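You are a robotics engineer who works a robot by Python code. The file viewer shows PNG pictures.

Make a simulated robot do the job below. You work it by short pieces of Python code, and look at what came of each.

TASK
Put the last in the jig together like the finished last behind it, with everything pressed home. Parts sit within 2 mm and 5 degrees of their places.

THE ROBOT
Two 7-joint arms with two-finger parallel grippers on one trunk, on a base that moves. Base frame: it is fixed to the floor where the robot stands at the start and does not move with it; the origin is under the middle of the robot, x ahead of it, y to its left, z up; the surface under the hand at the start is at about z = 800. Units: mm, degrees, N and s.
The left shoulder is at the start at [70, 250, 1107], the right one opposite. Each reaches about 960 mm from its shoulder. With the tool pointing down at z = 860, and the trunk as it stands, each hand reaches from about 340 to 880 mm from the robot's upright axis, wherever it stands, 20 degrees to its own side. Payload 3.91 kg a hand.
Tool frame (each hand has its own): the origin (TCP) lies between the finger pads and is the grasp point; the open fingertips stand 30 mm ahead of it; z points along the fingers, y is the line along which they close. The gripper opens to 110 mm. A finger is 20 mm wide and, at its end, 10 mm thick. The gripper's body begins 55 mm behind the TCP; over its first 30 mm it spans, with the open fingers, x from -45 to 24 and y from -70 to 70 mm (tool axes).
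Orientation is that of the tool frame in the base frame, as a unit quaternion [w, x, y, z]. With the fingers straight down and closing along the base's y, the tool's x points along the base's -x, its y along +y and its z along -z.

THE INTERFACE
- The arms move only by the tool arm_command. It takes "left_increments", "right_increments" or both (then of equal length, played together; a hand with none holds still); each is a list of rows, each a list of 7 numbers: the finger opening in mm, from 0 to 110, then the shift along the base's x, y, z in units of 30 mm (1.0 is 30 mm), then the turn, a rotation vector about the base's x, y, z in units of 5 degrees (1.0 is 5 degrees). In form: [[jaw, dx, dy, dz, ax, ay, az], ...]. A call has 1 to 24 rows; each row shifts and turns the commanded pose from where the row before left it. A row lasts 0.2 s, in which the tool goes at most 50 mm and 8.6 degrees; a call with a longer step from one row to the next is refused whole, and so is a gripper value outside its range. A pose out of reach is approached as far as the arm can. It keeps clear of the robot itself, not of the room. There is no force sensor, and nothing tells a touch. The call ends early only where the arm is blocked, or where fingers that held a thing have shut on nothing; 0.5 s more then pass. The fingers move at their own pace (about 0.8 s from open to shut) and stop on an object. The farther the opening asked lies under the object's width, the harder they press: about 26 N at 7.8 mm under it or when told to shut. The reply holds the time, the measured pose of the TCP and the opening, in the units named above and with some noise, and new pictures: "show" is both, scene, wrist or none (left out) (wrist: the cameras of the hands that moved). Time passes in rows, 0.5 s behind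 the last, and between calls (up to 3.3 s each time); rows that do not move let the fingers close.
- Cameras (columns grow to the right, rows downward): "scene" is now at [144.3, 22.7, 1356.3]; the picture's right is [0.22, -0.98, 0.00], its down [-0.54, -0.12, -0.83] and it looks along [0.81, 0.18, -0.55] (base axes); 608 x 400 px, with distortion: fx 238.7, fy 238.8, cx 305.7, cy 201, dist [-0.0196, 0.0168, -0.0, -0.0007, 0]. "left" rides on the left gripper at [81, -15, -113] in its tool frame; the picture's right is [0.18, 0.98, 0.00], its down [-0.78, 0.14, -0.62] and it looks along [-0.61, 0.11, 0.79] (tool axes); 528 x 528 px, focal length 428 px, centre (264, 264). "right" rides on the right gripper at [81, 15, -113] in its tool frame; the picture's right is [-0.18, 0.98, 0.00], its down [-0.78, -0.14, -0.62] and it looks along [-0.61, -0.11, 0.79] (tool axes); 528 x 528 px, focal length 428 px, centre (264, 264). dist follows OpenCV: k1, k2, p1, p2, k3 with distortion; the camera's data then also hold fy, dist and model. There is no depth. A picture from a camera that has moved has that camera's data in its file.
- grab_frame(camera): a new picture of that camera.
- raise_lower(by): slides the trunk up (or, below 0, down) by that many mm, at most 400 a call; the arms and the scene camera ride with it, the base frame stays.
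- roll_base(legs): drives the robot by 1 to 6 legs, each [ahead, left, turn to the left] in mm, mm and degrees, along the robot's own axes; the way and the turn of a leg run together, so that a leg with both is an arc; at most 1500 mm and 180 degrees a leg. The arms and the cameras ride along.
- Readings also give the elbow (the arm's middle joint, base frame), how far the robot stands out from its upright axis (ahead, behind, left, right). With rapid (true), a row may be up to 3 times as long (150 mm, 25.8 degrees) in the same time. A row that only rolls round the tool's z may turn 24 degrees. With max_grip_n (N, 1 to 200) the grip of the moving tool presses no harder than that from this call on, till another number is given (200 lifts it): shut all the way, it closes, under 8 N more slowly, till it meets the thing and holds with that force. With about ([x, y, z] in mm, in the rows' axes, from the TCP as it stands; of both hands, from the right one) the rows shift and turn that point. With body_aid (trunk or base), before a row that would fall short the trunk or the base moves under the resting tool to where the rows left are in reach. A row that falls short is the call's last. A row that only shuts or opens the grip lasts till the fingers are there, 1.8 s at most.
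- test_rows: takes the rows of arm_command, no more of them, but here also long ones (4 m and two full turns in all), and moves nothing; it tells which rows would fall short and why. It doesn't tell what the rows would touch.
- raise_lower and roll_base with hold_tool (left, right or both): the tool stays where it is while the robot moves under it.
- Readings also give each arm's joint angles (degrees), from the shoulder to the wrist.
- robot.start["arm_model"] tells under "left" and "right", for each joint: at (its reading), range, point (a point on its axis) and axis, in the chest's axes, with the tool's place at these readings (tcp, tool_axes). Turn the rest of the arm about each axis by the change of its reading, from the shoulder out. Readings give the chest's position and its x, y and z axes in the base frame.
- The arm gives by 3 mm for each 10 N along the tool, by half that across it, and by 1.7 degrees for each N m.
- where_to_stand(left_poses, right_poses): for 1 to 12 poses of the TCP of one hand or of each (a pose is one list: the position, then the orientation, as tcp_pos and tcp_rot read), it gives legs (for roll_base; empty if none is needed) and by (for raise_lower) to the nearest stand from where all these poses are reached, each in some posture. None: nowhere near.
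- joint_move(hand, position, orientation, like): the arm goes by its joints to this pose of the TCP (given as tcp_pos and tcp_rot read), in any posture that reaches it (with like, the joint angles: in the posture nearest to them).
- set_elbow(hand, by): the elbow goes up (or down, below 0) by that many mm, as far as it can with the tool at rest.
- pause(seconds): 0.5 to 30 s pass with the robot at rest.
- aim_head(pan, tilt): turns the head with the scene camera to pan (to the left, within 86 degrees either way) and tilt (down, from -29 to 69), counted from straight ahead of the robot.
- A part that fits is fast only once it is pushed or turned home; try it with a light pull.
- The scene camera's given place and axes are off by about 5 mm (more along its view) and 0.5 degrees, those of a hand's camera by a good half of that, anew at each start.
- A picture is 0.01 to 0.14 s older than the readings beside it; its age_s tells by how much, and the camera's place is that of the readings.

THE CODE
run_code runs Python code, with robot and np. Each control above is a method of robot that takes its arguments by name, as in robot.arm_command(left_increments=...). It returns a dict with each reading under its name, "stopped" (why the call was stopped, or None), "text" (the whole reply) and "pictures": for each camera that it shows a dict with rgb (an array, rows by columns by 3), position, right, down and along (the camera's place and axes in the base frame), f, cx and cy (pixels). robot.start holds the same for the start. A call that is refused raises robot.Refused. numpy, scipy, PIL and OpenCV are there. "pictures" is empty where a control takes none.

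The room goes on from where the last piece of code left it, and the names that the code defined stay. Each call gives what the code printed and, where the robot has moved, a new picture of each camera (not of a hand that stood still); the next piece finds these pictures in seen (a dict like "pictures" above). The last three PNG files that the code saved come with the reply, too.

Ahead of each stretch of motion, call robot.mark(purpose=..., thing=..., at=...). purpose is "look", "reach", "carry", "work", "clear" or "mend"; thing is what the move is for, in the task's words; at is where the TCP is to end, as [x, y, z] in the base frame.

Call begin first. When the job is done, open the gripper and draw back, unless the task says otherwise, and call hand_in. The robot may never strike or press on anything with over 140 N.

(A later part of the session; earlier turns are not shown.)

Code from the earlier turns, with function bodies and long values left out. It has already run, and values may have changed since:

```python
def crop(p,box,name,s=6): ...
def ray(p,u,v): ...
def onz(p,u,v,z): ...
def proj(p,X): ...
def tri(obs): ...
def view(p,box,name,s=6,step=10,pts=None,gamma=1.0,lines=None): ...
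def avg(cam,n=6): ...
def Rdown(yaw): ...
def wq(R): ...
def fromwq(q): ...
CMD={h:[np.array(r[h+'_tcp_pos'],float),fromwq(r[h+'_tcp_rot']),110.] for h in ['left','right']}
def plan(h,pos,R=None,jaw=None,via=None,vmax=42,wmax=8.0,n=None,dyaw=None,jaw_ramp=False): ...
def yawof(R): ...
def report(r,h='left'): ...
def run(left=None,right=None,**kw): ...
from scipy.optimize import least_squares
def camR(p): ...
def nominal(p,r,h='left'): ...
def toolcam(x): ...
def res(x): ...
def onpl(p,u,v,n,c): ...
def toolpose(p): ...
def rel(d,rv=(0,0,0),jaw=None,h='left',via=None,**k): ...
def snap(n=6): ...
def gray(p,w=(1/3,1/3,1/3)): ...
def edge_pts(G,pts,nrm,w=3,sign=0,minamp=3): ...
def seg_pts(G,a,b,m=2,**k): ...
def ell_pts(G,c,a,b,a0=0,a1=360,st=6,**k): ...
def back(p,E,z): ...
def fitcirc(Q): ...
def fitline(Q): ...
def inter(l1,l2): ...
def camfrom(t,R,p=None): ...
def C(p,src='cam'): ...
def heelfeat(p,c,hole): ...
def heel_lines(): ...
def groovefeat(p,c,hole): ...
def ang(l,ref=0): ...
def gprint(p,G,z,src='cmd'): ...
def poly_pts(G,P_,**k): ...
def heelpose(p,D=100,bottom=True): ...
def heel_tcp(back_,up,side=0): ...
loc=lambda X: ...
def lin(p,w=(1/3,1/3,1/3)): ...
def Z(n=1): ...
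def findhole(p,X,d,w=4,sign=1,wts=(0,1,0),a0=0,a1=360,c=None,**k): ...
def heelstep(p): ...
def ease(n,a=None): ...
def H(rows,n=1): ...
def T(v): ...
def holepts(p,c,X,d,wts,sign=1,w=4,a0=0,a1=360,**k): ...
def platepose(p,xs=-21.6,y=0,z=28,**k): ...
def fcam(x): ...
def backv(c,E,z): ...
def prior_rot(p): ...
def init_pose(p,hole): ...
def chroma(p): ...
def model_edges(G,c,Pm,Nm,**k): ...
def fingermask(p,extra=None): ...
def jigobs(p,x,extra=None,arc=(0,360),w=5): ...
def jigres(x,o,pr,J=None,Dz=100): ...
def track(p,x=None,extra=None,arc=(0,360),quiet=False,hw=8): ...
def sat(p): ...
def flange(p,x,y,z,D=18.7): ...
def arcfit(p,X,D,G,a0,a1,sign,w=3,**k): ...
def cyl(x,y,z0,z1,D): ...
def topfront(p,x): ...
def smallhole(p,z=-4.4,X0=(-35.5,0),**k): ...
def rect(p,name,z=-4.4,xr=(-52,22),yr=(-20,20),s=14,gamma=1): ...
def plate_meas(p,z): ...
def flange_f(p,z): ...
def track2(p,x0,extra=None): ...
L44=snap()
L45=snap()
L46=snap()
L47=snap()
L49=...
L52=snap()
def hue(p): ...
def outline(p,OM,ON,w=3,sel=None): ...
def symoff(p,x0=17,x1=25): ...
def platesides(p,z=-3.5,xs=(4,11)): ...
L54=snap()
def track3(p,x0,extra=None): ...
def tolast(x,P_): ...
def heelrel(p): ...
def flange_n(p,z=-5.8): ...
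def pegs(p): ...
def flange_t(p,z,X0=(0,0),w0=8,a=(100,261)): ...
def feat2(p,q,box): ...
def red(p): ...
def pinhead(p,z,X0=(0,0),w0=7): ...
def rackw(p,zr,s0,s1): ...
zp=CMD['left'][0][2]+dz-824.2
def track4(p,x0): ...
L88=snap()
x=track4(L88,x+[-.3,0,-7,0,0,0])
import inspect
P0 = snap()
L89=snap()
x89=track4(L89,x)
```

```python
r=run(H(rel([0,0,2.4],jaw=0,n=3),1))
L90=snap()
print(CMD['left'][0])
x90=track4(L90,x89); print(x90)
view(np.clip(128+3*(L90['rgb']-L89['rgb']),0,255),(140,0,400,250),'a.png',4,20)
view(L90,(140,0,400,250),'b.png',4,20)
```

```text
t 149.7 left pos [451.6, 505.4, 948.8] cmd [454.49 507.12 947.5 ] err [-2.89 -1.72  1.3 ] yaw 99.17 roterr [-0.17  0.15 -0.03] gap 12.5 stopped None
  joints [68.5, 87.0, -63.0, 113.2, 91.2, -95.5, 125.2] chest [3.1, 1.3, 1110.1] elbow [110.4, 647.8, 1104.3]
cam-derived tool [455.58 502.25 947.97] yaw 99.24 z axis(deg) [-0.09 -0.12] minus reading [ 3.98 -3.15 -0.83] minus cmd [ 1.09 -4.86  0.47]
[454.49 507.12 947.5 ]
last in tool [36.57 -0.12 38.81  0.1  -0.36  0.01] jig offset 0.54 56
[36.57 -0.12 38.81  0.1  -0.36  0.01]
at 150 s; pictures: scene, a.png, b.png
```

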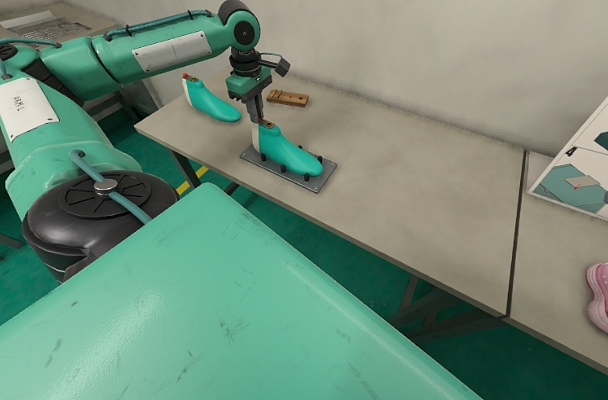

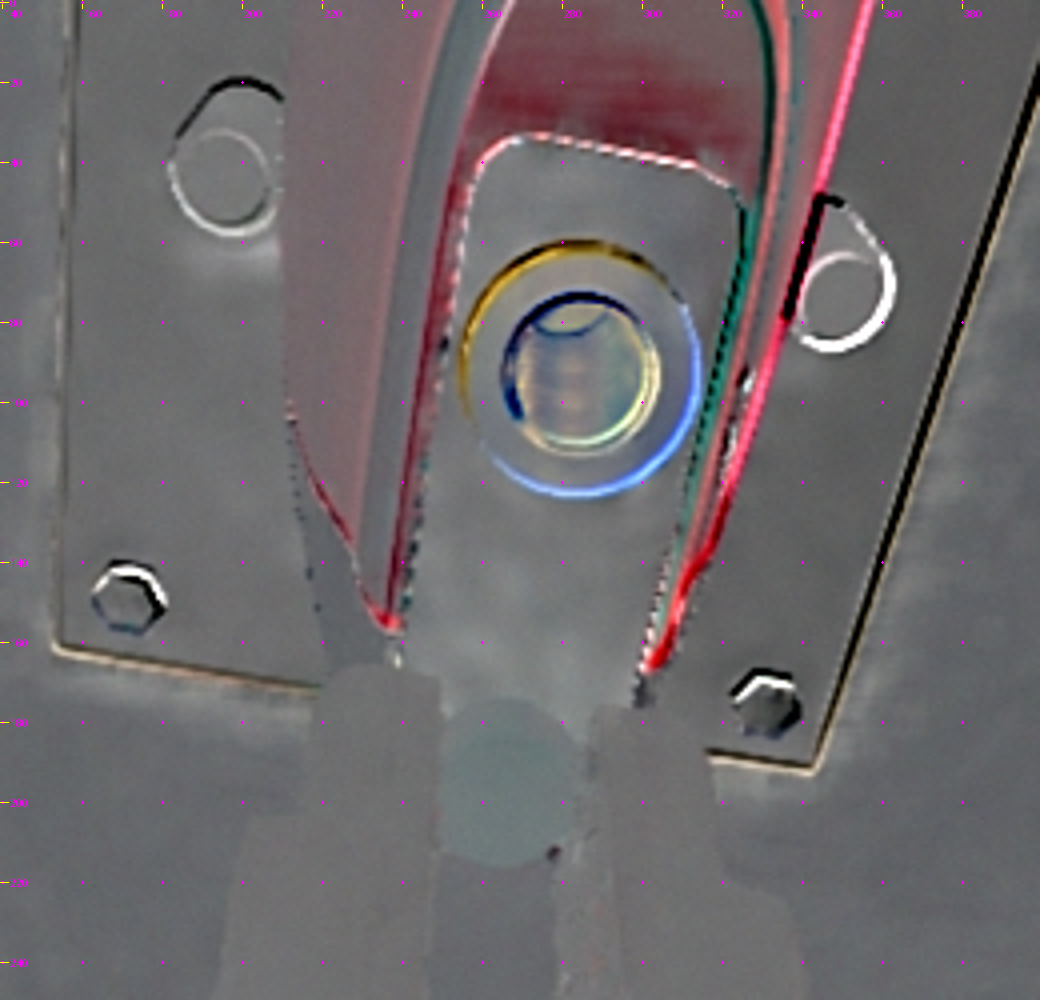

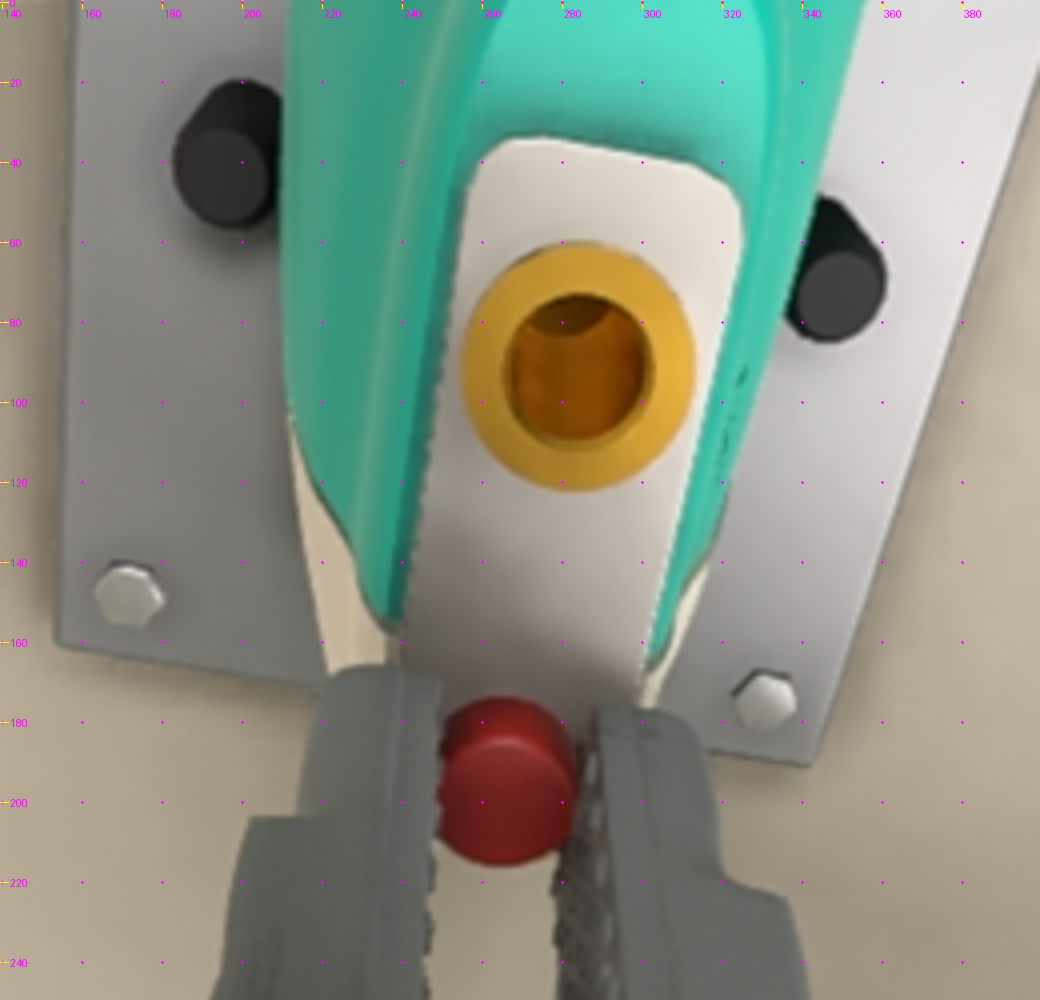

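```python
from PIL import Image
def crop(p,box,s=8,g=1.0):
    a=np.clip(p['rgb'],0,255)[box[1]:box[3],box[0]:box[2]]
    a=(255*(a/255)**g).astype(np.uint8)
    return np.array(Image.fromarray(a).resize((a.shape[1]*s,a.shape[0]*s),Image.BICUBIC))
box=(200,95,335,195)
Image.fromarray(np.vstack([crop(L89,box,7),crop(L90,box,7)])).save('a.png')
s=avg('scene',6)
view(s,(220,80,340,200),'b.png',8,20)
```

```text
at 150 s; pictures: a.png, b.png
```

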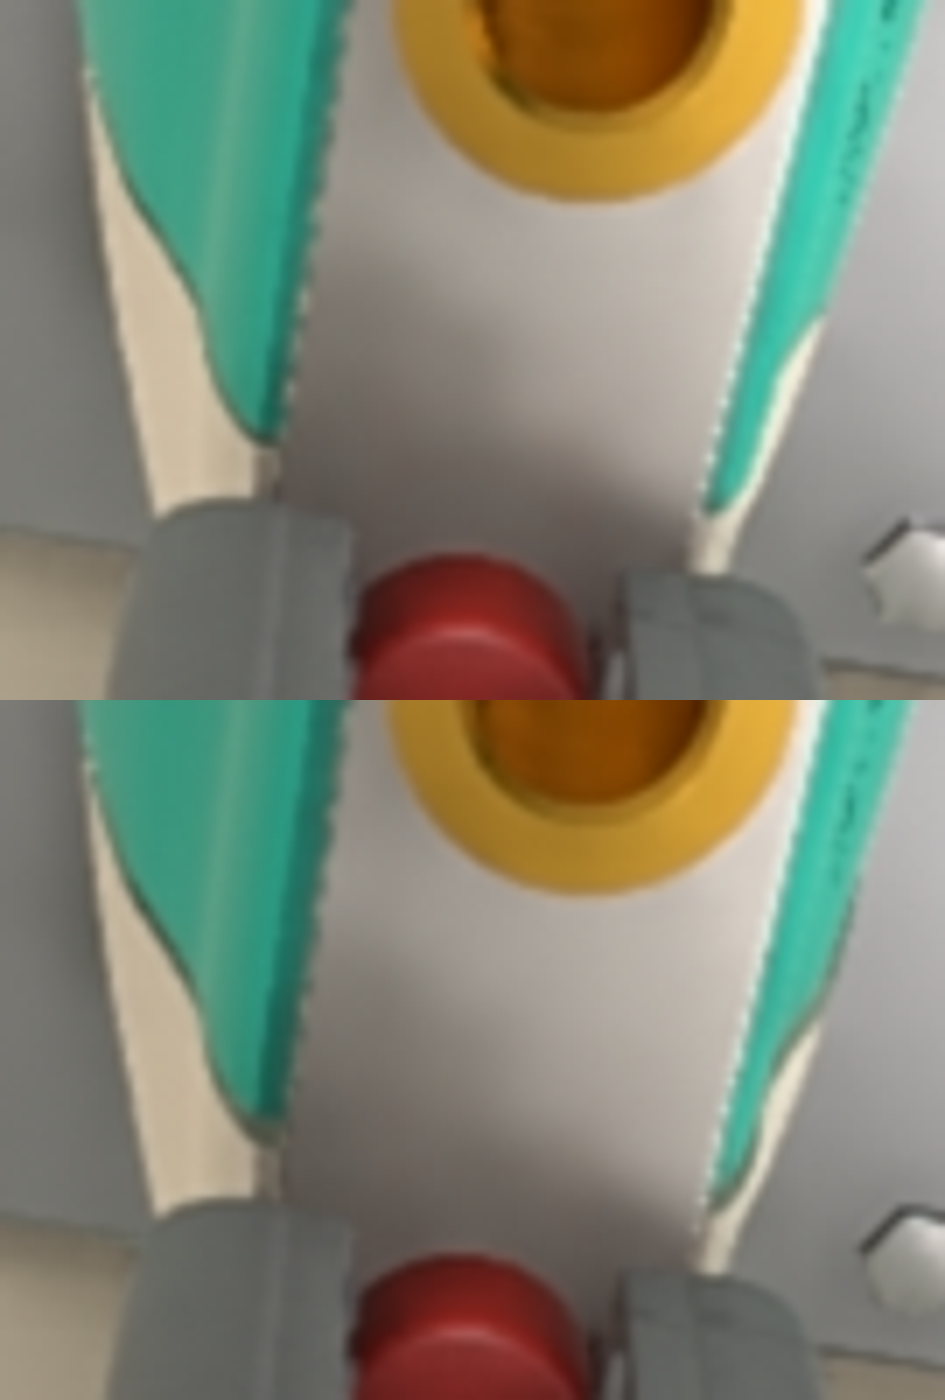

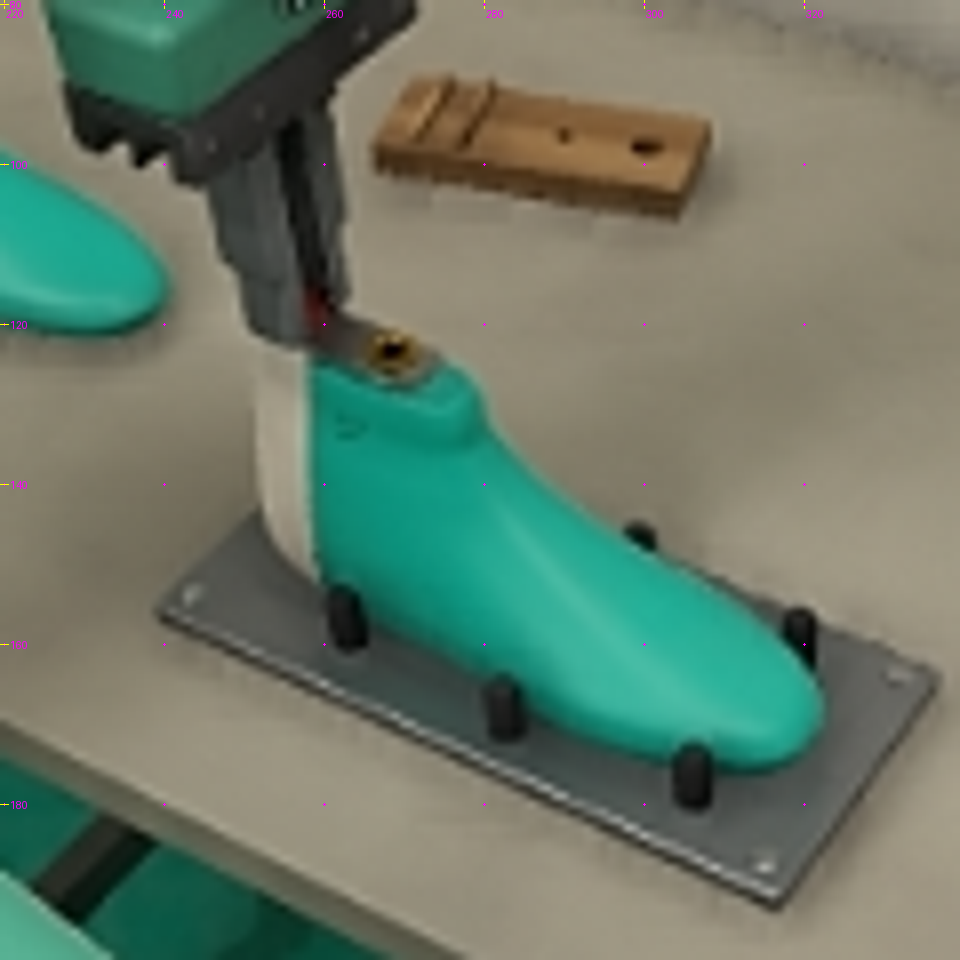

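```python
S90=s
robot.mark(purpose="work", thing="pin", at=[454.5,507.1,943.0])
r=run(H(rel([0,0,-4.5],jaw=0,n=3),1))
L91=snap()
print(CMD['left'][0])
x91=track4(L91,x89); print(x91)
S91=avg('scene',6)
view(np.clip(128+3*(L91['rgb']-P0['rgb']),0,255),(140,0,400,250),'a.png',4,20)
box=(200,20,350,195)
Image.fromarray(np.vstack([np.hstack([crop(P0,box,4),crop(L89,box,4)]),np.hstack([crop(L90,box,4),crop(L91,box,4)])])).save('b.png')
view(np.clip(128+3*(S91['rgb']-S90['rgb']),0,255),(220,80,340,200),'c.png',8,20)
```

```text
t 150.6 left pos [453.3, 504.8, 945.5] cmd [454.49 507.12 943.  ] err [-1.19 -2.32  2.5 ] yaw 99.17 roterr [-0.17  0.15 -0.03] gap 12.5 stopped None
  joints [68.2, 86.8, -63.2, 113.1, 91.0, -95.1, 125.2] chest [3.4, 0.7, 1109.3] elbow [109.7, 647.8, 1103.1]
cam-derived tool [454.12 501.99 945.1 ] yaw 99.15 z axis(deg) [-0.23 -0.07] minus reading [ 0.82 -2.81 -0.4 ] minus cmd [-0.37 -5.13  2.1 ]
[454.49 507.12 943.  ]
last in tool [36.46  0.15 36.38  0.17 -0.33 -0.01] jig offset 0.87 56
[36.46  0.15 36.38  0.17 -0.33 -0.01]
at 151 s; pictures: scene, a.png, b.png, c.png
```

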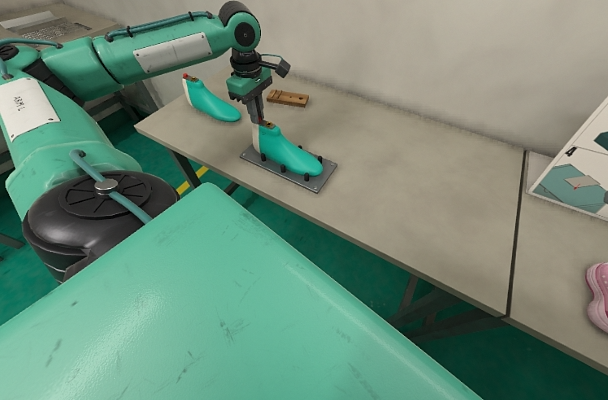

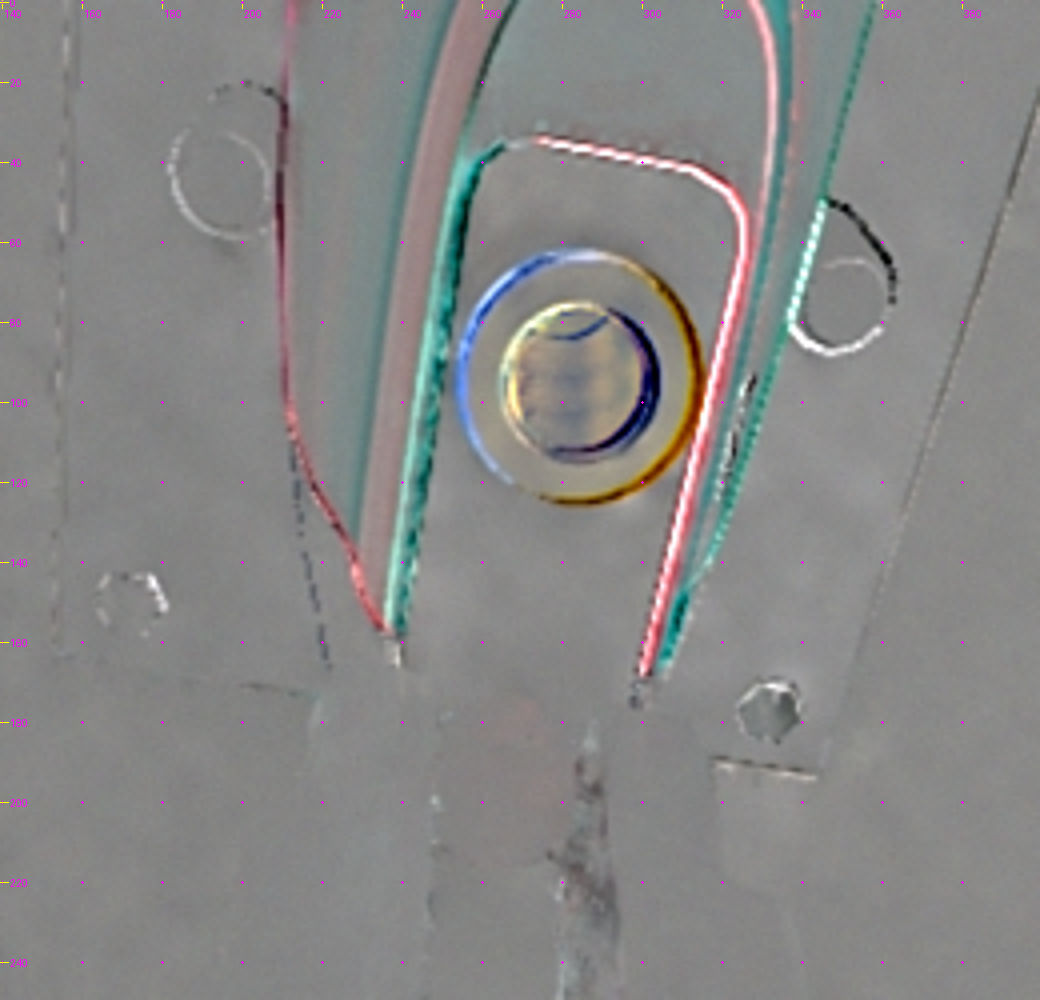

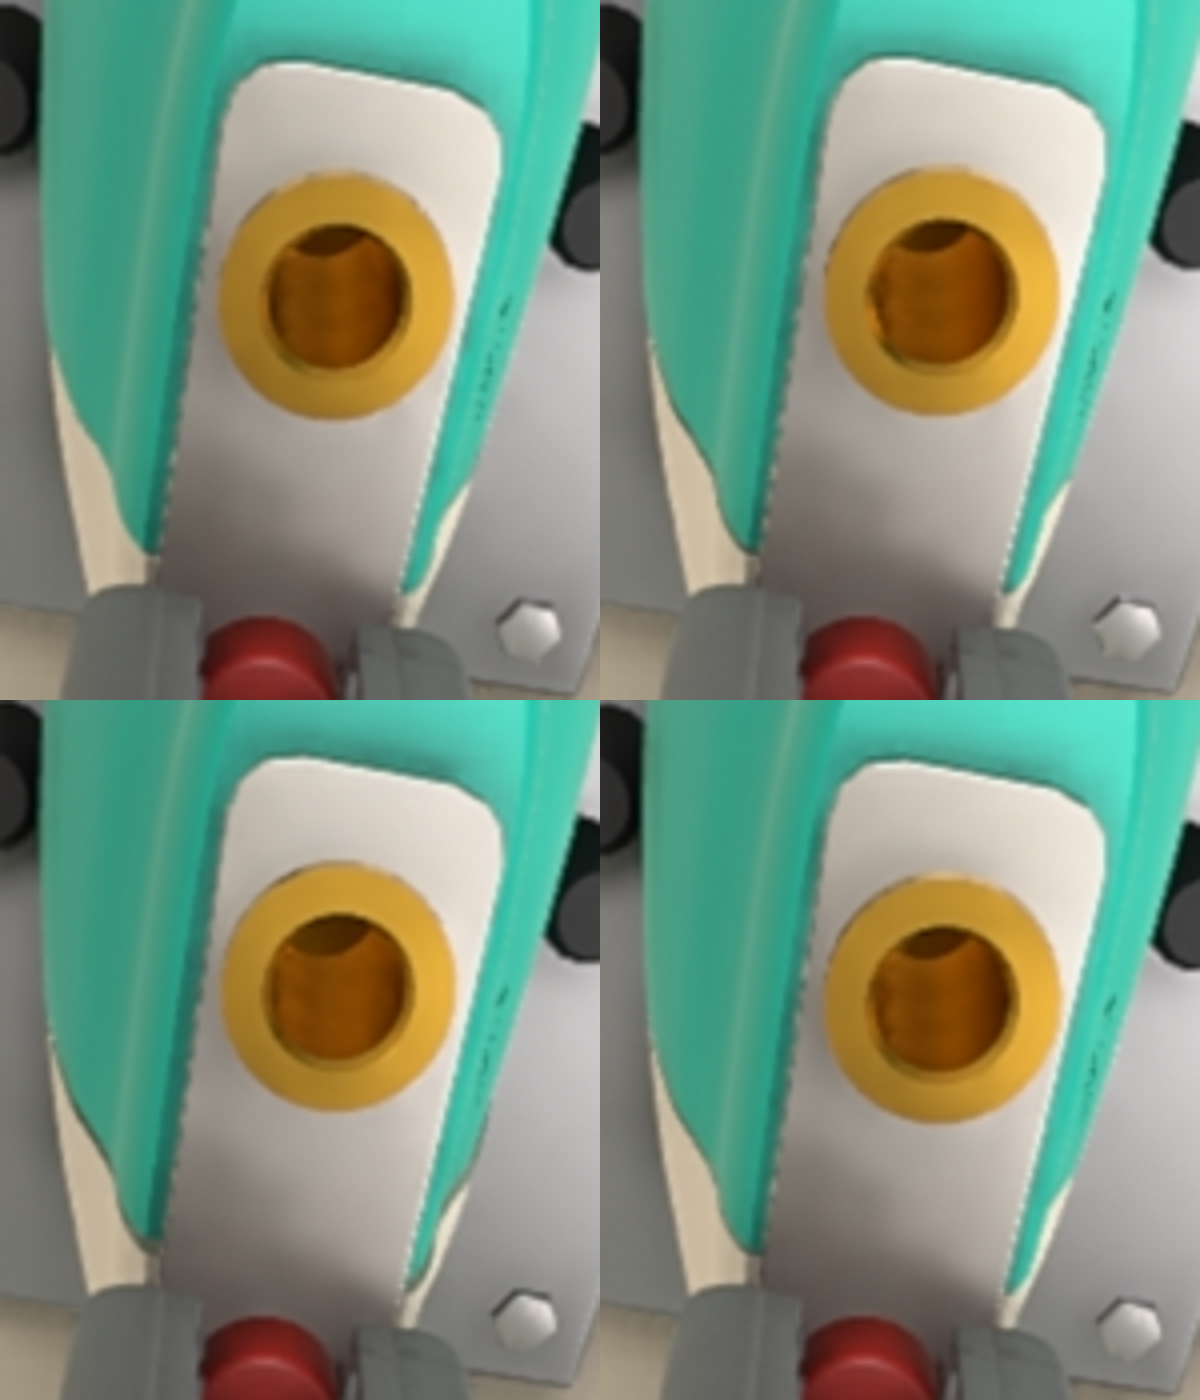

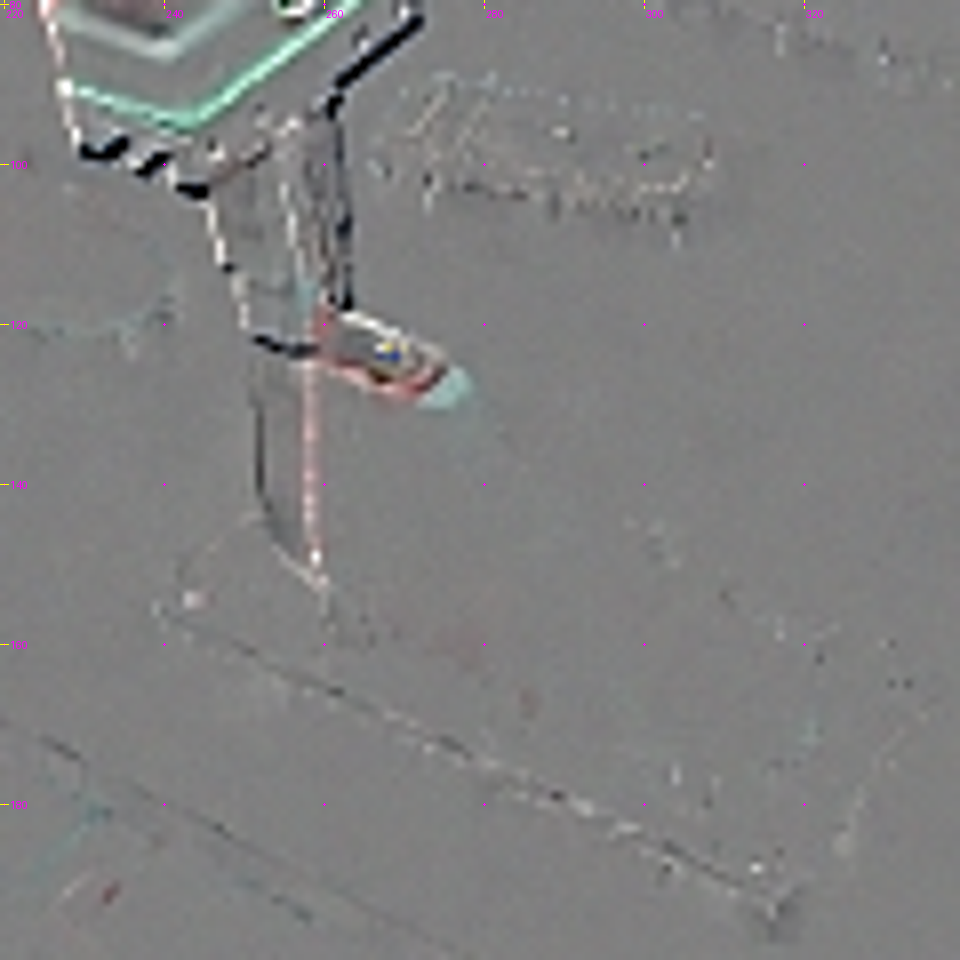

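```python
def circ(p,G,r,z,a0,a1,sign,X0=(0,0),fix=False,ws=(4,2),minamp=.5):
    c=fcam(p['x']); X=np.array([*X0,z],float)
    for w in ws:
        t=np.radians(np.arange(a0,a1,2)); U=np.c_[np.cos(t),np.sin(t),0*t]
        Q=backv(c,model_edges(G,c,X+U*r,U,w=w,sign=sign,minamp=minamp),z)
        if fix:
            f_=least_squares(lambda c_:np.linalg.norm(Q[:,:2]-c_,axis=1)-r,X[:2],loss='soft_l1',f_scale=.1); X[:2]=f_.x; fl=np.r_[f_.x,2*r,f_.fun.std()]
        else:
            fl=fitcirc(Q); X[:2]=fl[:2]
    return fl
np.set_printoptions(precision=2,suppress=True,linewidth=200)
track4(P0,x)
for k in ['L%d'%i for i in range(70,89)]+['P0','L89','L90','L91']:
    p=globals()[k]
    if 'x' not in p: print(k,'no x', p.get('cmd',[None])[0]); continue
    try:
        print(k,p['x'][:3],'flange',circ(p,lin(p,(0,0,1)),9.6,-5.8,80,281,1), 'cmd',p['cmd'][0])
    except Exception as e: print(k,'err',e)
```

```text
last in tool [36.73 -0.41 36.17 -0.08 -0.19  0.05] jig offset 0.95 56
L70 no x [453.24 508.99 921.95]
L71 [39.78 -0.16 40.37] flange [-0.02 -0.36 19.31  0.05] cmd [453.24 508.99 950.95]
L72 no x [459.4 471.3 949. ]
L73 no x [461.27 471.27 942.  ]
L74 no x [461.27 471.27 942.  ]
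L75 [ 0.37  0.75 32.14] flange [ 0.45 -0.23 19.91  0.13] cmd [460.71 471.88 942.  ]
L76 [ 0.38  1.35 31.96] flange [ 0.5  -0.91 19.81  0.16] cmd [460.4  471.93 942.  ]
L77 [-0.74  0.51 51.11] flange [ 0.22 -0.98 19.27  0.07] cmd [460.4  471.93 962.  ]
L78 no x [712.  626.3 868. ]
L79 no x [711.8  625.97 851.14]
L80 no x [711.74 626.37 849.34]
L81 no x [711.74 626.37 875.34]
L82 [37.2  -0.36 67.11] flange [ 0.02  0.01 19.33  0.05] cmd [454.3 508.  974. ]
L83 [37.   -1.06 53.8 ] flange [-0.04  0.02 19.25  0.05] cmd [454.35 507.7  962.  ]
L84 [35.76 -1.11 52.33] flange [-0.    0.02 19.3   0.05] cmd [454.86 507.38 959.7 ]
L85 [36.73  1.11 48.14] flange [-0.02  0.02 19.28  0.05] cmd [455.14 507.83 956.4 ]
L86 [37.1  -0.14 47.6 ] flange [-0.01  0.02 19.29  0.04] cmd [454.46 507.62 956.1 ]
L87 [36.93 -0.37 44.63] flange [ 0.02  0.02 19.34  0.04] cmd [454.46 507.32 952.1 ]
L88 [36.74 -0.41 36.15] flange [ 0.03  0.   19.36  0.03] cmd [454.49 507.12 939.1 ]
P0 [36.73 -0.41 36.17] flange [ 0.04  0.   19.36  0.03] cmd [454.49 507.12 939.1 ]
L89 [37.08 -0.05 36.46] flange [ 0.02  0.02 19.33  0.05] cmd [454.49 507.12 945.1 ]
L90 [36.57 -0.12 38.81] flange [ 0.14  0.01 19.54  0.04] cmd [454.49 507.12 947.5 ]
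L91 [36.46  0.15 36.38] flange [ 0.13  0.01 19.53  0.04] cmd [454.49 507.12 943.  ]
at 151 s; pictures: none, as the robot has not moved
```

```python
for k in ['L%d'%i for i in range(82,89)]+['P0','L89','L90','L91']:
    p=globals()[k]
    ys=np.arange(-4,4.1,.5); c=fcam(p['x'])
    E=model_edges(lin(p,(1,0,0)),c,np.c_[0*ys+29.35,ys,0*ys],np.tile([1,0,0],(len(ys),1)),w=4,sign=-1,minamp=.3)
    fe=np.median(backv(c,E,0)[:,0]) if len(E) else None
    try: so=np.array(symoff(p))
    except Exception as e: so=str(e)
    print(k,'sym',so,'front',fe,'pegs',pegs(p))
for i in range(20,82):
    p=globals()['L%d'%i]
    if 'cmd' in p:
        r_=p['r']; print(i,'t %.1f'%r_.get('time',r_.get('t',0)) if False else '',p['cmd'][0],'yaw %.1f'%yawof(p['cmd'][1]),'gap',[v for k,v in r_.items() if 'left' in k and ('open' in k or 'gap' in k or 'grip' in k)],p.get('x',np.zeros(6))[:3])
```

```text
L82 sym [ 0.03 10.97 13.    0.02] front None pegs [-7.03  0.6 ]
L83 sym [ 0.03 10.96 19.    0.02] front None pegs [-6.92  0.55]
L84 sym [ 0.01 10.92 22.    0.03] front None pegs [-6.95  0.36]
L85 sym [-0.   10.93 22.    0.02] front None pegs [-7.02  0.34]
L86 sym [ 0.05 10.94 21.    0.03] front None pegs [-7.08  0.44]
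L87 sym [ 0.   10.95 22.    0.02] front None pegs [-6.99  0.39]
L88 sym [-0.05 10.98 25.    0.03] front None pegs [-7.42  0.29]
P0 sym [-0.05 10.98 25.    0.02] front None pegs [-7.41  0.29]
L89 sym [-0.   11.01 24.    0.03] front None pegs [-7.3   0.43]
L90 sym [-0.27 11.06 24.    0.03] front None pegs [-6.83 -0.06]
L91 sym [-0.07 11.1  25.    0.03] front None pegs [-6.8   0.22]
20  [689.68 676.46 851.8 ] yaw -65.4 gap [31.9] [0. 0. 0.]
21  [689.68 676.46 851.8 ] yaw -65.4 gap [21.5] [0. 0. 0.]
22  [689.68 676.46 871.8 ] yaw -65.4 gap [21.5] [0. 0. 0.]
23  [457.  481.5 953. ] yaw 99.2 gap [21.5] [11.88 -0.42 45.83]
24  [457.08 483.54 940.  ] yaw 99.2 gap [21.5] [15.46 -1.04 32.72]
25  [457.68 482.32 937.7 ] yaw 99.2 gap [21.5] [14.28 -0.95 32.16]
26  [458.05 481.87 938.7 ] yaw 99.2 gap [21.5] [13.6  -0.56 32.02]
27  [458.05 481.87 965.7 ] yaw 99.2 gap [36.7] [12.22 -0.43 59.44]
28  [730.  589.5 887. ] yaw 99.2 gap [36.7] [0. 0. 0.]
29  [729.4 589.2 866. ] yaw 99.2 gap [28.3] [0. 0. 0.]
30  [729.4 589.2 866. ] yaw 99.2 gap [17.9] [0. 0. 0.]
31  [729.4 589.2 896. ] yaw 99.2 gap [17.9] [0. 0. 0.]
32  [459.8 469.2 988. ] yaw 99.2 gap [17.9] [-1.14 -1.4  83.08]
33  [460.53 470.33 974.5 ] yaw 99.2 gap [17.9] [ 1.41  0.12 67.11]
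34  [460.24 469.27 973.5 ] yaw 99.2 gap [17.9] [ 0.73 -0.44 66.29]
35  [460.37 469.09 969.5 ] yaw 99.2 gap [17.9] [-1.06 -0.29 62.54]
36  [460.2  470.18 969.5 ] yaw 99.2 gap [17.9] [ 0.08  0.15 62.61]
37  [460.01 470.4  964.5 ] yaw 99.2 gap [17.9] [-0.02  0.28 57.13]
38  [459.86 470.68 940.5 ] yaw 99.2 gap [17.9] [-0.04 -0.53 34.81]
39  [460.13 470.92 933.  ] yaw 99.2 gap [17.9] [-0.22 -0.38 34.7 ]
40  [460.13 470.92 944.5 ] yaw 99.2 gap [17.9] [-0.01  0.46 36.64]
41  [460.13 470.92 951.2 ] yaw 99.2 gap [25.5] [-1.96  0.29 44.37]
42  [459.94 472.11 943.7 ] yaw 99.2 gap [11.5] [-0.69  0.5  37.6 ]
43  [459.94 472.11 929.2 ] yaw 99.2 gap [11.5] [-0.57  0.78 37.68]
44  [459.59 472.36 942.  ] yaw 99.2 gap [20.9] [ 0.46  0.29 33.19]
45  [459.59 472.36 944.3 ] yaw 99.2 gap [17.7] [ 0.77  0.69 36.95]
46  [459.25 472.   978.3 ] yaw 99.2 gap [17.7] [ 0.33  0.44 69.66]
47  [458.8  472.53 968.8 ] yaw 99.2 gap [17.7] [ 0.73 -1.12 60.24]
48  [459.27 472.81 945.8 ] yaw 99.2 gap [17.7] [ 1.52  0.09 38.3 ]
49  [459.27 472.81 935.8 ] yaw 99.2 gap [17.7] [ 1.02 -0.17 34.96]
50  [459.22 473.11 944.  ] yaw 99.2 gap [17.7] [ 1.03  0.01 34.94]
51  [459.22 473.11 945.4 ] yaw 99.2 gap [17.7] [ 1.02 -0.37 35.  ]
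52  [459.22 473.11 946.6 ] yaw 99.2 gap [17.7] [ 0.69 -0.02 36.16]
53  [459.06 474.09 946.6 ] yaw 99.2 gap [17.7] [ 0.66  0.26 36.27]
54  [459.17 473.4  941.7 ] yaw 99.2 gap [27.5] [ 0.78  0.11 34.13]
55  [459.27 472.81 940.2 ] yaw 99.2 gap [21.5] [ 0.36  0.54 32.21]
56  [459.27 472.81 940.2 ] yaw 94.7 gap [21.5] [ 0.22 -0.07 32.12]
57  [459.27 472.81 940.5 ] yaw 14.7 gap [21.5] [0. 0. 0.]
58  [453.  510.5 946. ] yaw 99.2 gap [50.8] [38.74 -0.31 37.24]
59  [452.76 511.98 921.6 ] yaw 99.2 gap [45.6] [40.52 -0.48 14.11]
60  [452.76 511.98 921.6 ] yaw 99.2 gap [33.4] [40.83 -0.31 13.39]
61  [452.94 510.89 934.6 ] yaw 99.2 gap [33.4] [39.15 -0.4  23.27]
62  [452.94 512.11 996.6 ] yaw 99.2 gap [33.4] [42.48 -0.61 87.47]
63  [453.8  510.2  991.85] yaw 99.2 gap [33.4] [40.37  1.34 82.18]
64  [452.82 510.04 990.65] yaw 99.2 gap [33.4] [40.37 -0.34 80.87]
65  [452.96 510.06 983.65] yaw 99.2 gap [33.4] [39.84 -0.36 75.07]
66  [452.96 510.06 927.65] yaw 99.2 gap [33.4] [38.48 -0.03 18.61]
67  [452.9  510.46 913.65] yaw 99.2 gap [33.4] [38.48 -0.41 12.89]
68  [454.42 511.11 904.15] yaw 99.2 gap [33.5] [38.8  -0.1  12.67]
69  [453.26 510.72 922.65] yaw 99.2 gap [33.6] [40.11  0.53 12.74]
70  [453.24 508.99 921.95] yaw 99.2 gap [33.6] [0. 0. 0.]
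71  [453.24 508.99 950.95] yaw 99.2 gap [45.7] [39.78 -0.16 40.37]
72  [459.4 471.3 949. ] yaw 14.7 gap [30.0] [0. 0. 0.]
73  [461.27 471.27 942.  ] yaw 14.7 gap [26.7] [0. 0. 0.]
74  [461.27 471.27 942.  ] yaw 56.7 gap [21.5] [0. 0. 0.]
75  [460.71 471.88 942.  ] yaw 98.9 gap [21.5] [ 0.37  0.75 32.14]
76  [460.4  471.93 942.  ] yaw 100.0 gap [21.5] [ 0.38  1.35 31.96]
77  [460.4  471.93 962.  ] yaw 100.0 gap [28.6] [-0.74  0.51 51.11]
78  [712.  626.3 868. ] yaw 99.2 gap [28.6] [0. 0. 0.]
79  [711.8  625.97 851.14] yaw 99.2 gap [25.3] [0. 0. 0.]
80  [711.74 626.37 849.34] yaw 99.2 gap [12.5] [0. 0. 0.]
81  [711.74 626.37 875.34] yaw 99.2 gap [12.5] [0. 0. 0.]
at 151 s; pictures: none, as the robot has not moved
```

```python
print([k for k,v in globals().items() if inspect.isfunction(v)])
for k in ['L77']+['L%d'%i for i in range(82,89)]+['P0','L89','L90','L91']:
    p=globals()[k]; c=fcam(p['x']); G=lin(p,(1,0,0))
    xs=np.arange(-20,11,1.)
    R_=backv(c,model_edges(G,c,np.c_[xs,0*xs+11.5,0*xs-3],np.tile([0,1,0],(len(xs),1)),w=4,sign=-1,minamp=.5),-3)
    ys=np.arange(-6,6.1,.5)
    F_=backv(c,model_edges(G,c,np.c_[0*ys+18,ys,0*ys-3],np.tile([1,0,0],(len(ys),1)),w=6,sign=-1,minamp=.5),-3)
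    a=np.polyfit(R_[:,0],R_[:,1],1)
    print(k,'right edge y0 %.2f ang %.2f'%(a[1],np.degrees(a[0])),'front %.2f'%np.median(F_[:,0]))
box=(190,100,350,280)
Image.fromarray(np.vstack([np.hstack([crop(L44,box,3),crop(L45,box,3),crop(L46,box,3)]),np.hstack([crop(L47,box,3),crop(L49,box,3),crop(L52,box,3)])])).save('a.png')
```

```text
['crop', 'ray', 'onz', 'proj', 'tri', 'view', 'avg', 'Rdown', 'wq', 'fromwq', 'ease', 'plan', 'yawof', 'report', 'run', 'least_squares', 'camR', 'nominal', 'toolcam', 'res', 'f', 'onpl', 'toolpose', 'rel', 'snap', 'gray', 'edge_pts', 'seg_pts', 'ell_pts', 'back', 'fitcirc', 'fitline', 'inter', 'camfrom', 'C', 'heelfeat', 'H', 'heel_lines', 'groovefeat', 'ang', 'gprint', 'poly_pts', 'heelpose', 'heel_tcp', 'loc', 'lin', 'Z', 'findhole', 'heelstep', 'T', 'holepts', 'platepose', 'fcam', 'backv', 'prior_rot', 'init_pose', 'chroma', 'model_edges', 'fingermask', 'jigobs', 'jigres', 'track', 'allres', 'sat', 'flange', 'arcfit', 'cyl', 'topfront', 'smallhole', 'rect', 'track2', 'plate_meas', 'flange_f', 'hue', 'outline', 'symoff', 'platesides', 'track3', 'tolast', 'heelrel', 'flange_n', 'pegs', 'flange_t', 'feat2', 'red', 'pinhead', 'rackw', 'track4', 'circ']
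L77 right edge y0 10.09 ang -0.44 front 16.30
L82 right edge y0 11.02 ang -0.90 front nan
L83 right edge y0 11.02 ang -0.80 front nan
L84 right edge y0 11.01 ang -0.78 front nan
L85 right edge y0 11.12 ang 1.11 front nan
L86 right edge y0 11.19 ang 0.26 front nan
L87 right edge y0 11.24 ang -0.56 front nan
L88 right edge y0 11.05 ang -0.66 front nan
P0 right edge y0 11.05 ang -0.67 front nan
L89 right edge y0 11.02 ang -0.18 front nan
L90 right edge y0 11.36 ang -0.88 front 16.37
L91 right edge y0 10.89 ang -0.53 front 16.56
at 151 s; pictures: a.png
```

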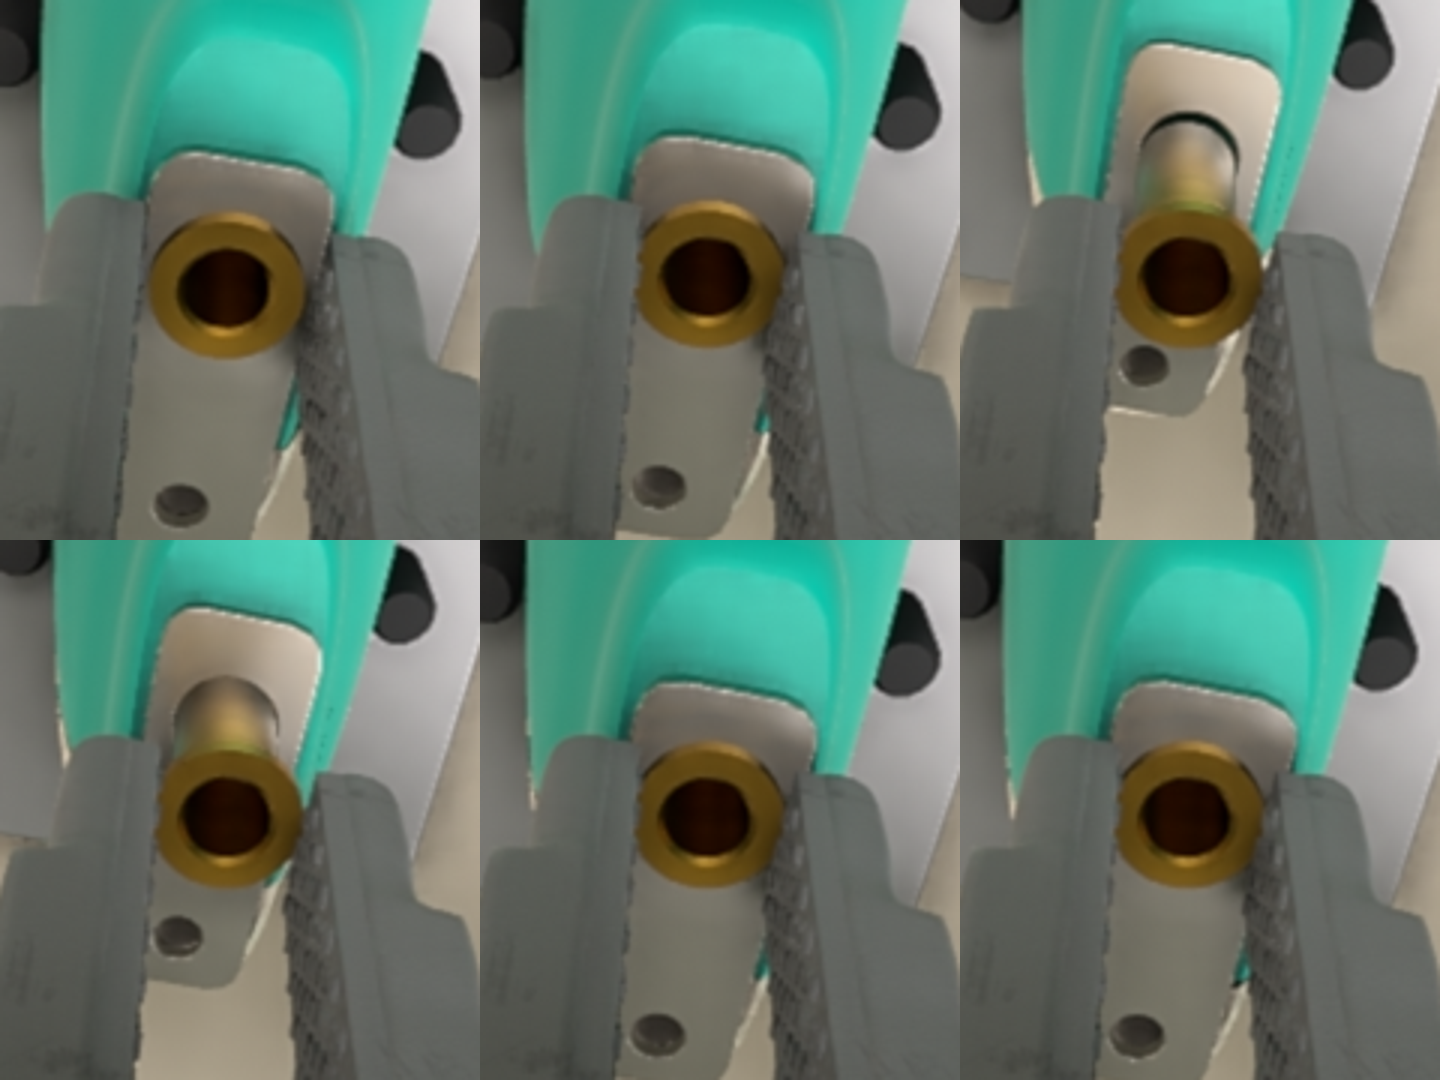

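```python
tgt=CMD['left'][0]+T([36.2,0.1,0]); tgt[2]=945.5
robot.mark(purpose="mend", thing="thimble", at=[float(v) for v in tgt])
rows=H(rel([0,0,1.0],jaw=27,n=2),1)
c0=CMD['left'][0].copy(); CMD['left'][0]=c0+[0,0,1.0]; j0=CMD['left'][2]; CMD['left'][2]=27
rows2=plan('left',tgt,jaw=27,via=[(c0+tgt)/2+[0,0,6]],n=6)
CMD['left'][0]=c0; CMD['left'][2]=j0
for w in rows: w[0]=27
print(np.array(rows+rows2))
r=run(H(rows+rows2,1))
L92=snap()
x92=track2(L92,[0,0,37,0,0,0]); print(x92)
view(L92,(160,90,380,310),'a.png',5,20)
```

```text
[[27.    0.    0.    0.02  0.    0.    0.  ]
 [27.    0.    0.    0.02  0.    0.    0.  ]
 [27.    0.    0.    0.    0.    0.    0.  ]
 [27.    0.02 -0.1   0.03  0.    0.    0.  ]
 [27.    0.04 -0.24  0.06  0.    0.    0.  ]
 [27.    0.04 -0.25  0.03  0.    0.    0.  ]
 [27.    0.04 -0.25 -0.01  0.    0.    0.  ]
 [27.    0.04 -0.24 -0.04  0.    0.    0.  ]
 [27.    0.02 -0.1  -0.02  0.    0.    0.  ]]
t 153.3 left pos [457.3, 469.3, 945.3] cmd [460.18 471.37 945.5 ] err [-2.88 -2.07 -0.2 ] yaw 99.17 roterr [-0.17  0.15 -0.03] gap 26.6 stopped None
  joints [68.4, 83.5, -62.4, 115.8, 90.6, -96.6, 131.0] chest [3.9, 0.9, 1109.2] elbow [133.2, 645.3, 1095.8]
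cam-derived tool [459.95 465.85 945.95] yaw 99.23 z axis(deg) [-0.27 -0.12] minus reading [ 2.65 -3.45  0.65] minus cmd [-0.23 -5.52  0.45]
last in tool [-0.25 -0.43 36.52  0.19 -0.38  0.08] 17
[-0.25 -0.43 36.52  0.19 -0.38  0.08]
at 153 s; pictures: scene, left, a.png
```

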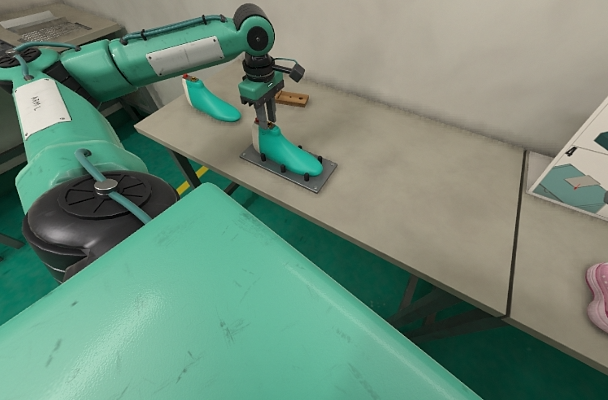

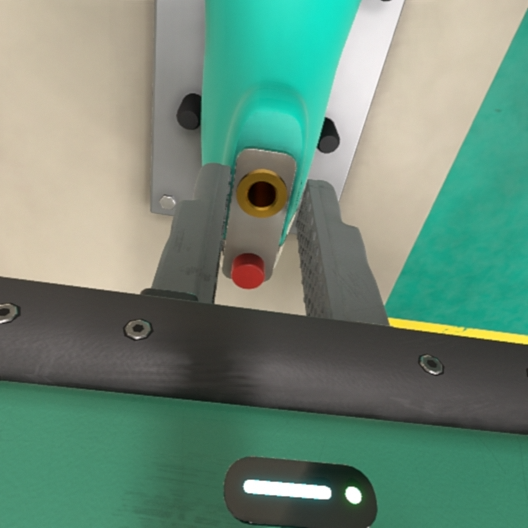

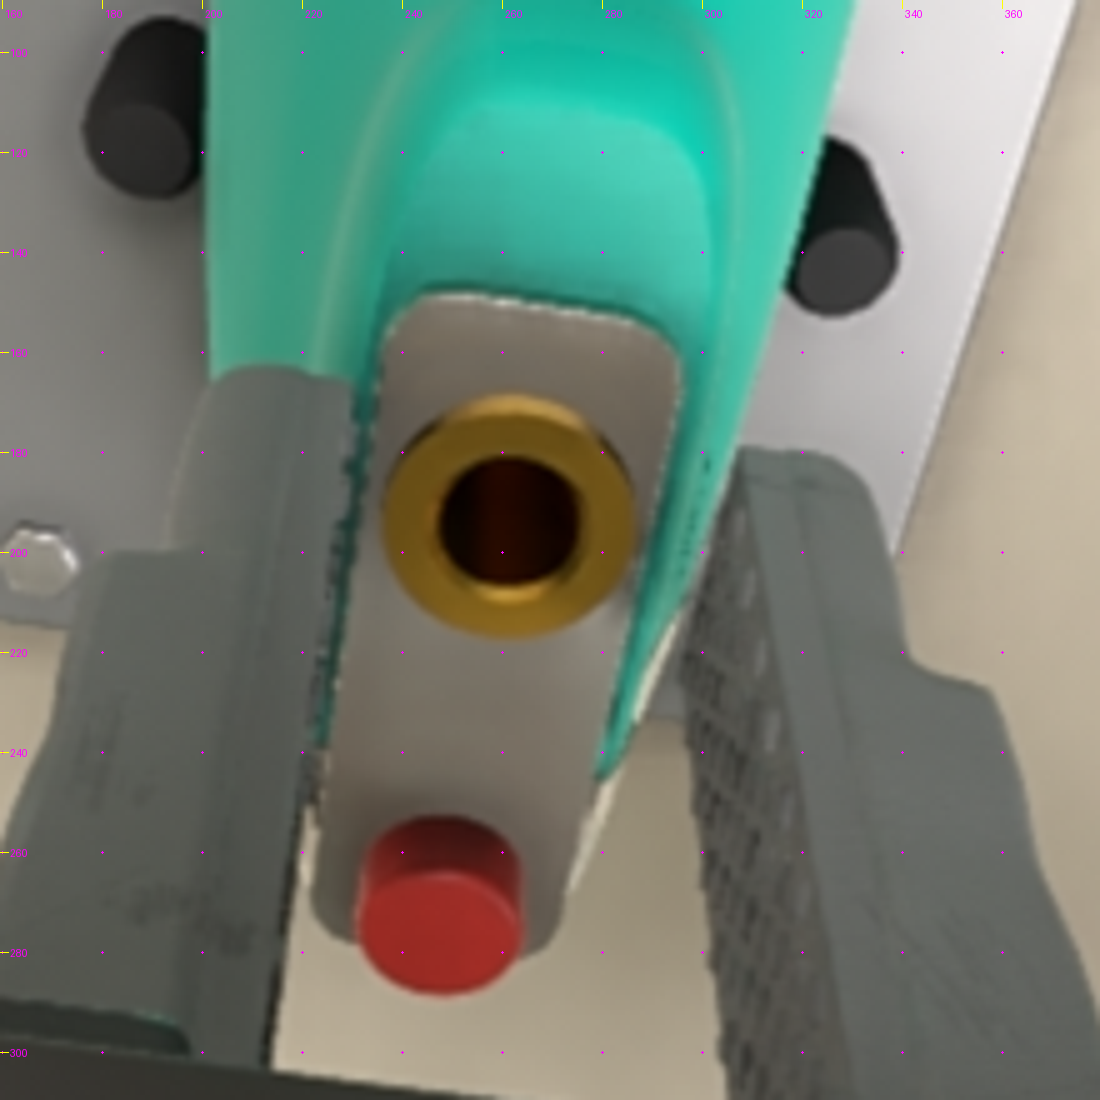

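```python
for k in ['L41','L44','L50','L54','L55','L75','L76','L92']:
    p=globals()[k]
    try:
        track2(p,p['x'])
        print(k,'flange_n',flange_n(p),'circ',circ(p,lin(p,(0,0,1)),9.6,-5.8,110,251,1),'sym',np.array(symoff(p)),'pegs',pegs(p))
    except Exception as e: print(k,e)
p=L92
print('pin',circ(p,red(p),6.85,-9.9,100,261,1,X0=(-36.2,0)),circ(p,red(p),6.85,-9.9,100,261,1,X0=(-36.2,0),fix=True))
box=(220,140,310,230)
Image.fromarray(np.hstack([crop(L54,box,7,.8),crop(L92,box,7,.8)])).save('a.png')
```

```text
last in tool [-1.96  0.29 44.37  0.03 -0.42  0.03] 17
L41 flange_n [-0.92 -0.11] circ [-0.77 -0.11 19.4   0.03] sym [-0.08 11.01 28.    0.14] pegs [-5.61 -0.56]
last in tool [ 0.46  0.29 33.19 -0.13 -0.27  0.15] 17
L44 flange_n [ 0.11 -0.18] circ [ 0.16 -0.18 19.21  0.08] sym [-0.21 10.9  28.    0.13] pegs [-5.32 -0.51]
last in tool [ 1.03  0.01 34.94 -0.17 -0.33  0.18] 17
L50 flange_n [0.1  0.07] circ [ 0.35  0.28 19.61  0.15] sym [-0.09 11.   28.    0.1 ] pegs [-5.93 -0.54]
last in tool [ 0.78  0.11 34.13 -0.12 -0.38  0.21] 17
L54 flange_n [0.11 0.19] circ [ 0.2   0.2  19.26  0.03] sym [ 0.06 11.   28.    0.14] pegs [-5.21 -0.5 ]
last in tool [ 0.36  0.54 32.21  0.15 -0.46  0.14] 17
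L55 flange_n [ 0.09 -0.37] circ [ 0.09 -0.4  19.11  0.05] sym [-0.41 10.93 28.    0.12] pegs [-5.04 -0.54]
last in tool [ 0.37  0.75 32.14 -0.15 -0.23 -0.58] 17
L75 flange_n [-0.01 -0.43] circ [ 0.15 -0.36 19.39  0.08] sym [-0.35 10.94 28.    0.13] pegs [-6.32 -0.43]
last in tool [ 0.38  1.35 31.96  0.15 -0.29  1.05] 17
L76 flange_n [ 0.08 -1.04] circ [ 0.11 -1.01 19.16  0.07] sym [-1.09 11.05 16.    0.09] pegs [-6.15 -0.56]
last in tool [-0.25 -0.43 36.52  0.19 -0.37  0.07] 17
L92 flange_n [-0.62 -0.6 ] circ [-0.5  -0.64 19.33  0.03] sym [-0.67 10.93 27.    0.35] pegs [-6.38 -0.53]
pin [-36.76   0.05  13.67   0.05] [-36.74   0.05  13.7    0.05]
at 153 s; pictures: a.png
```

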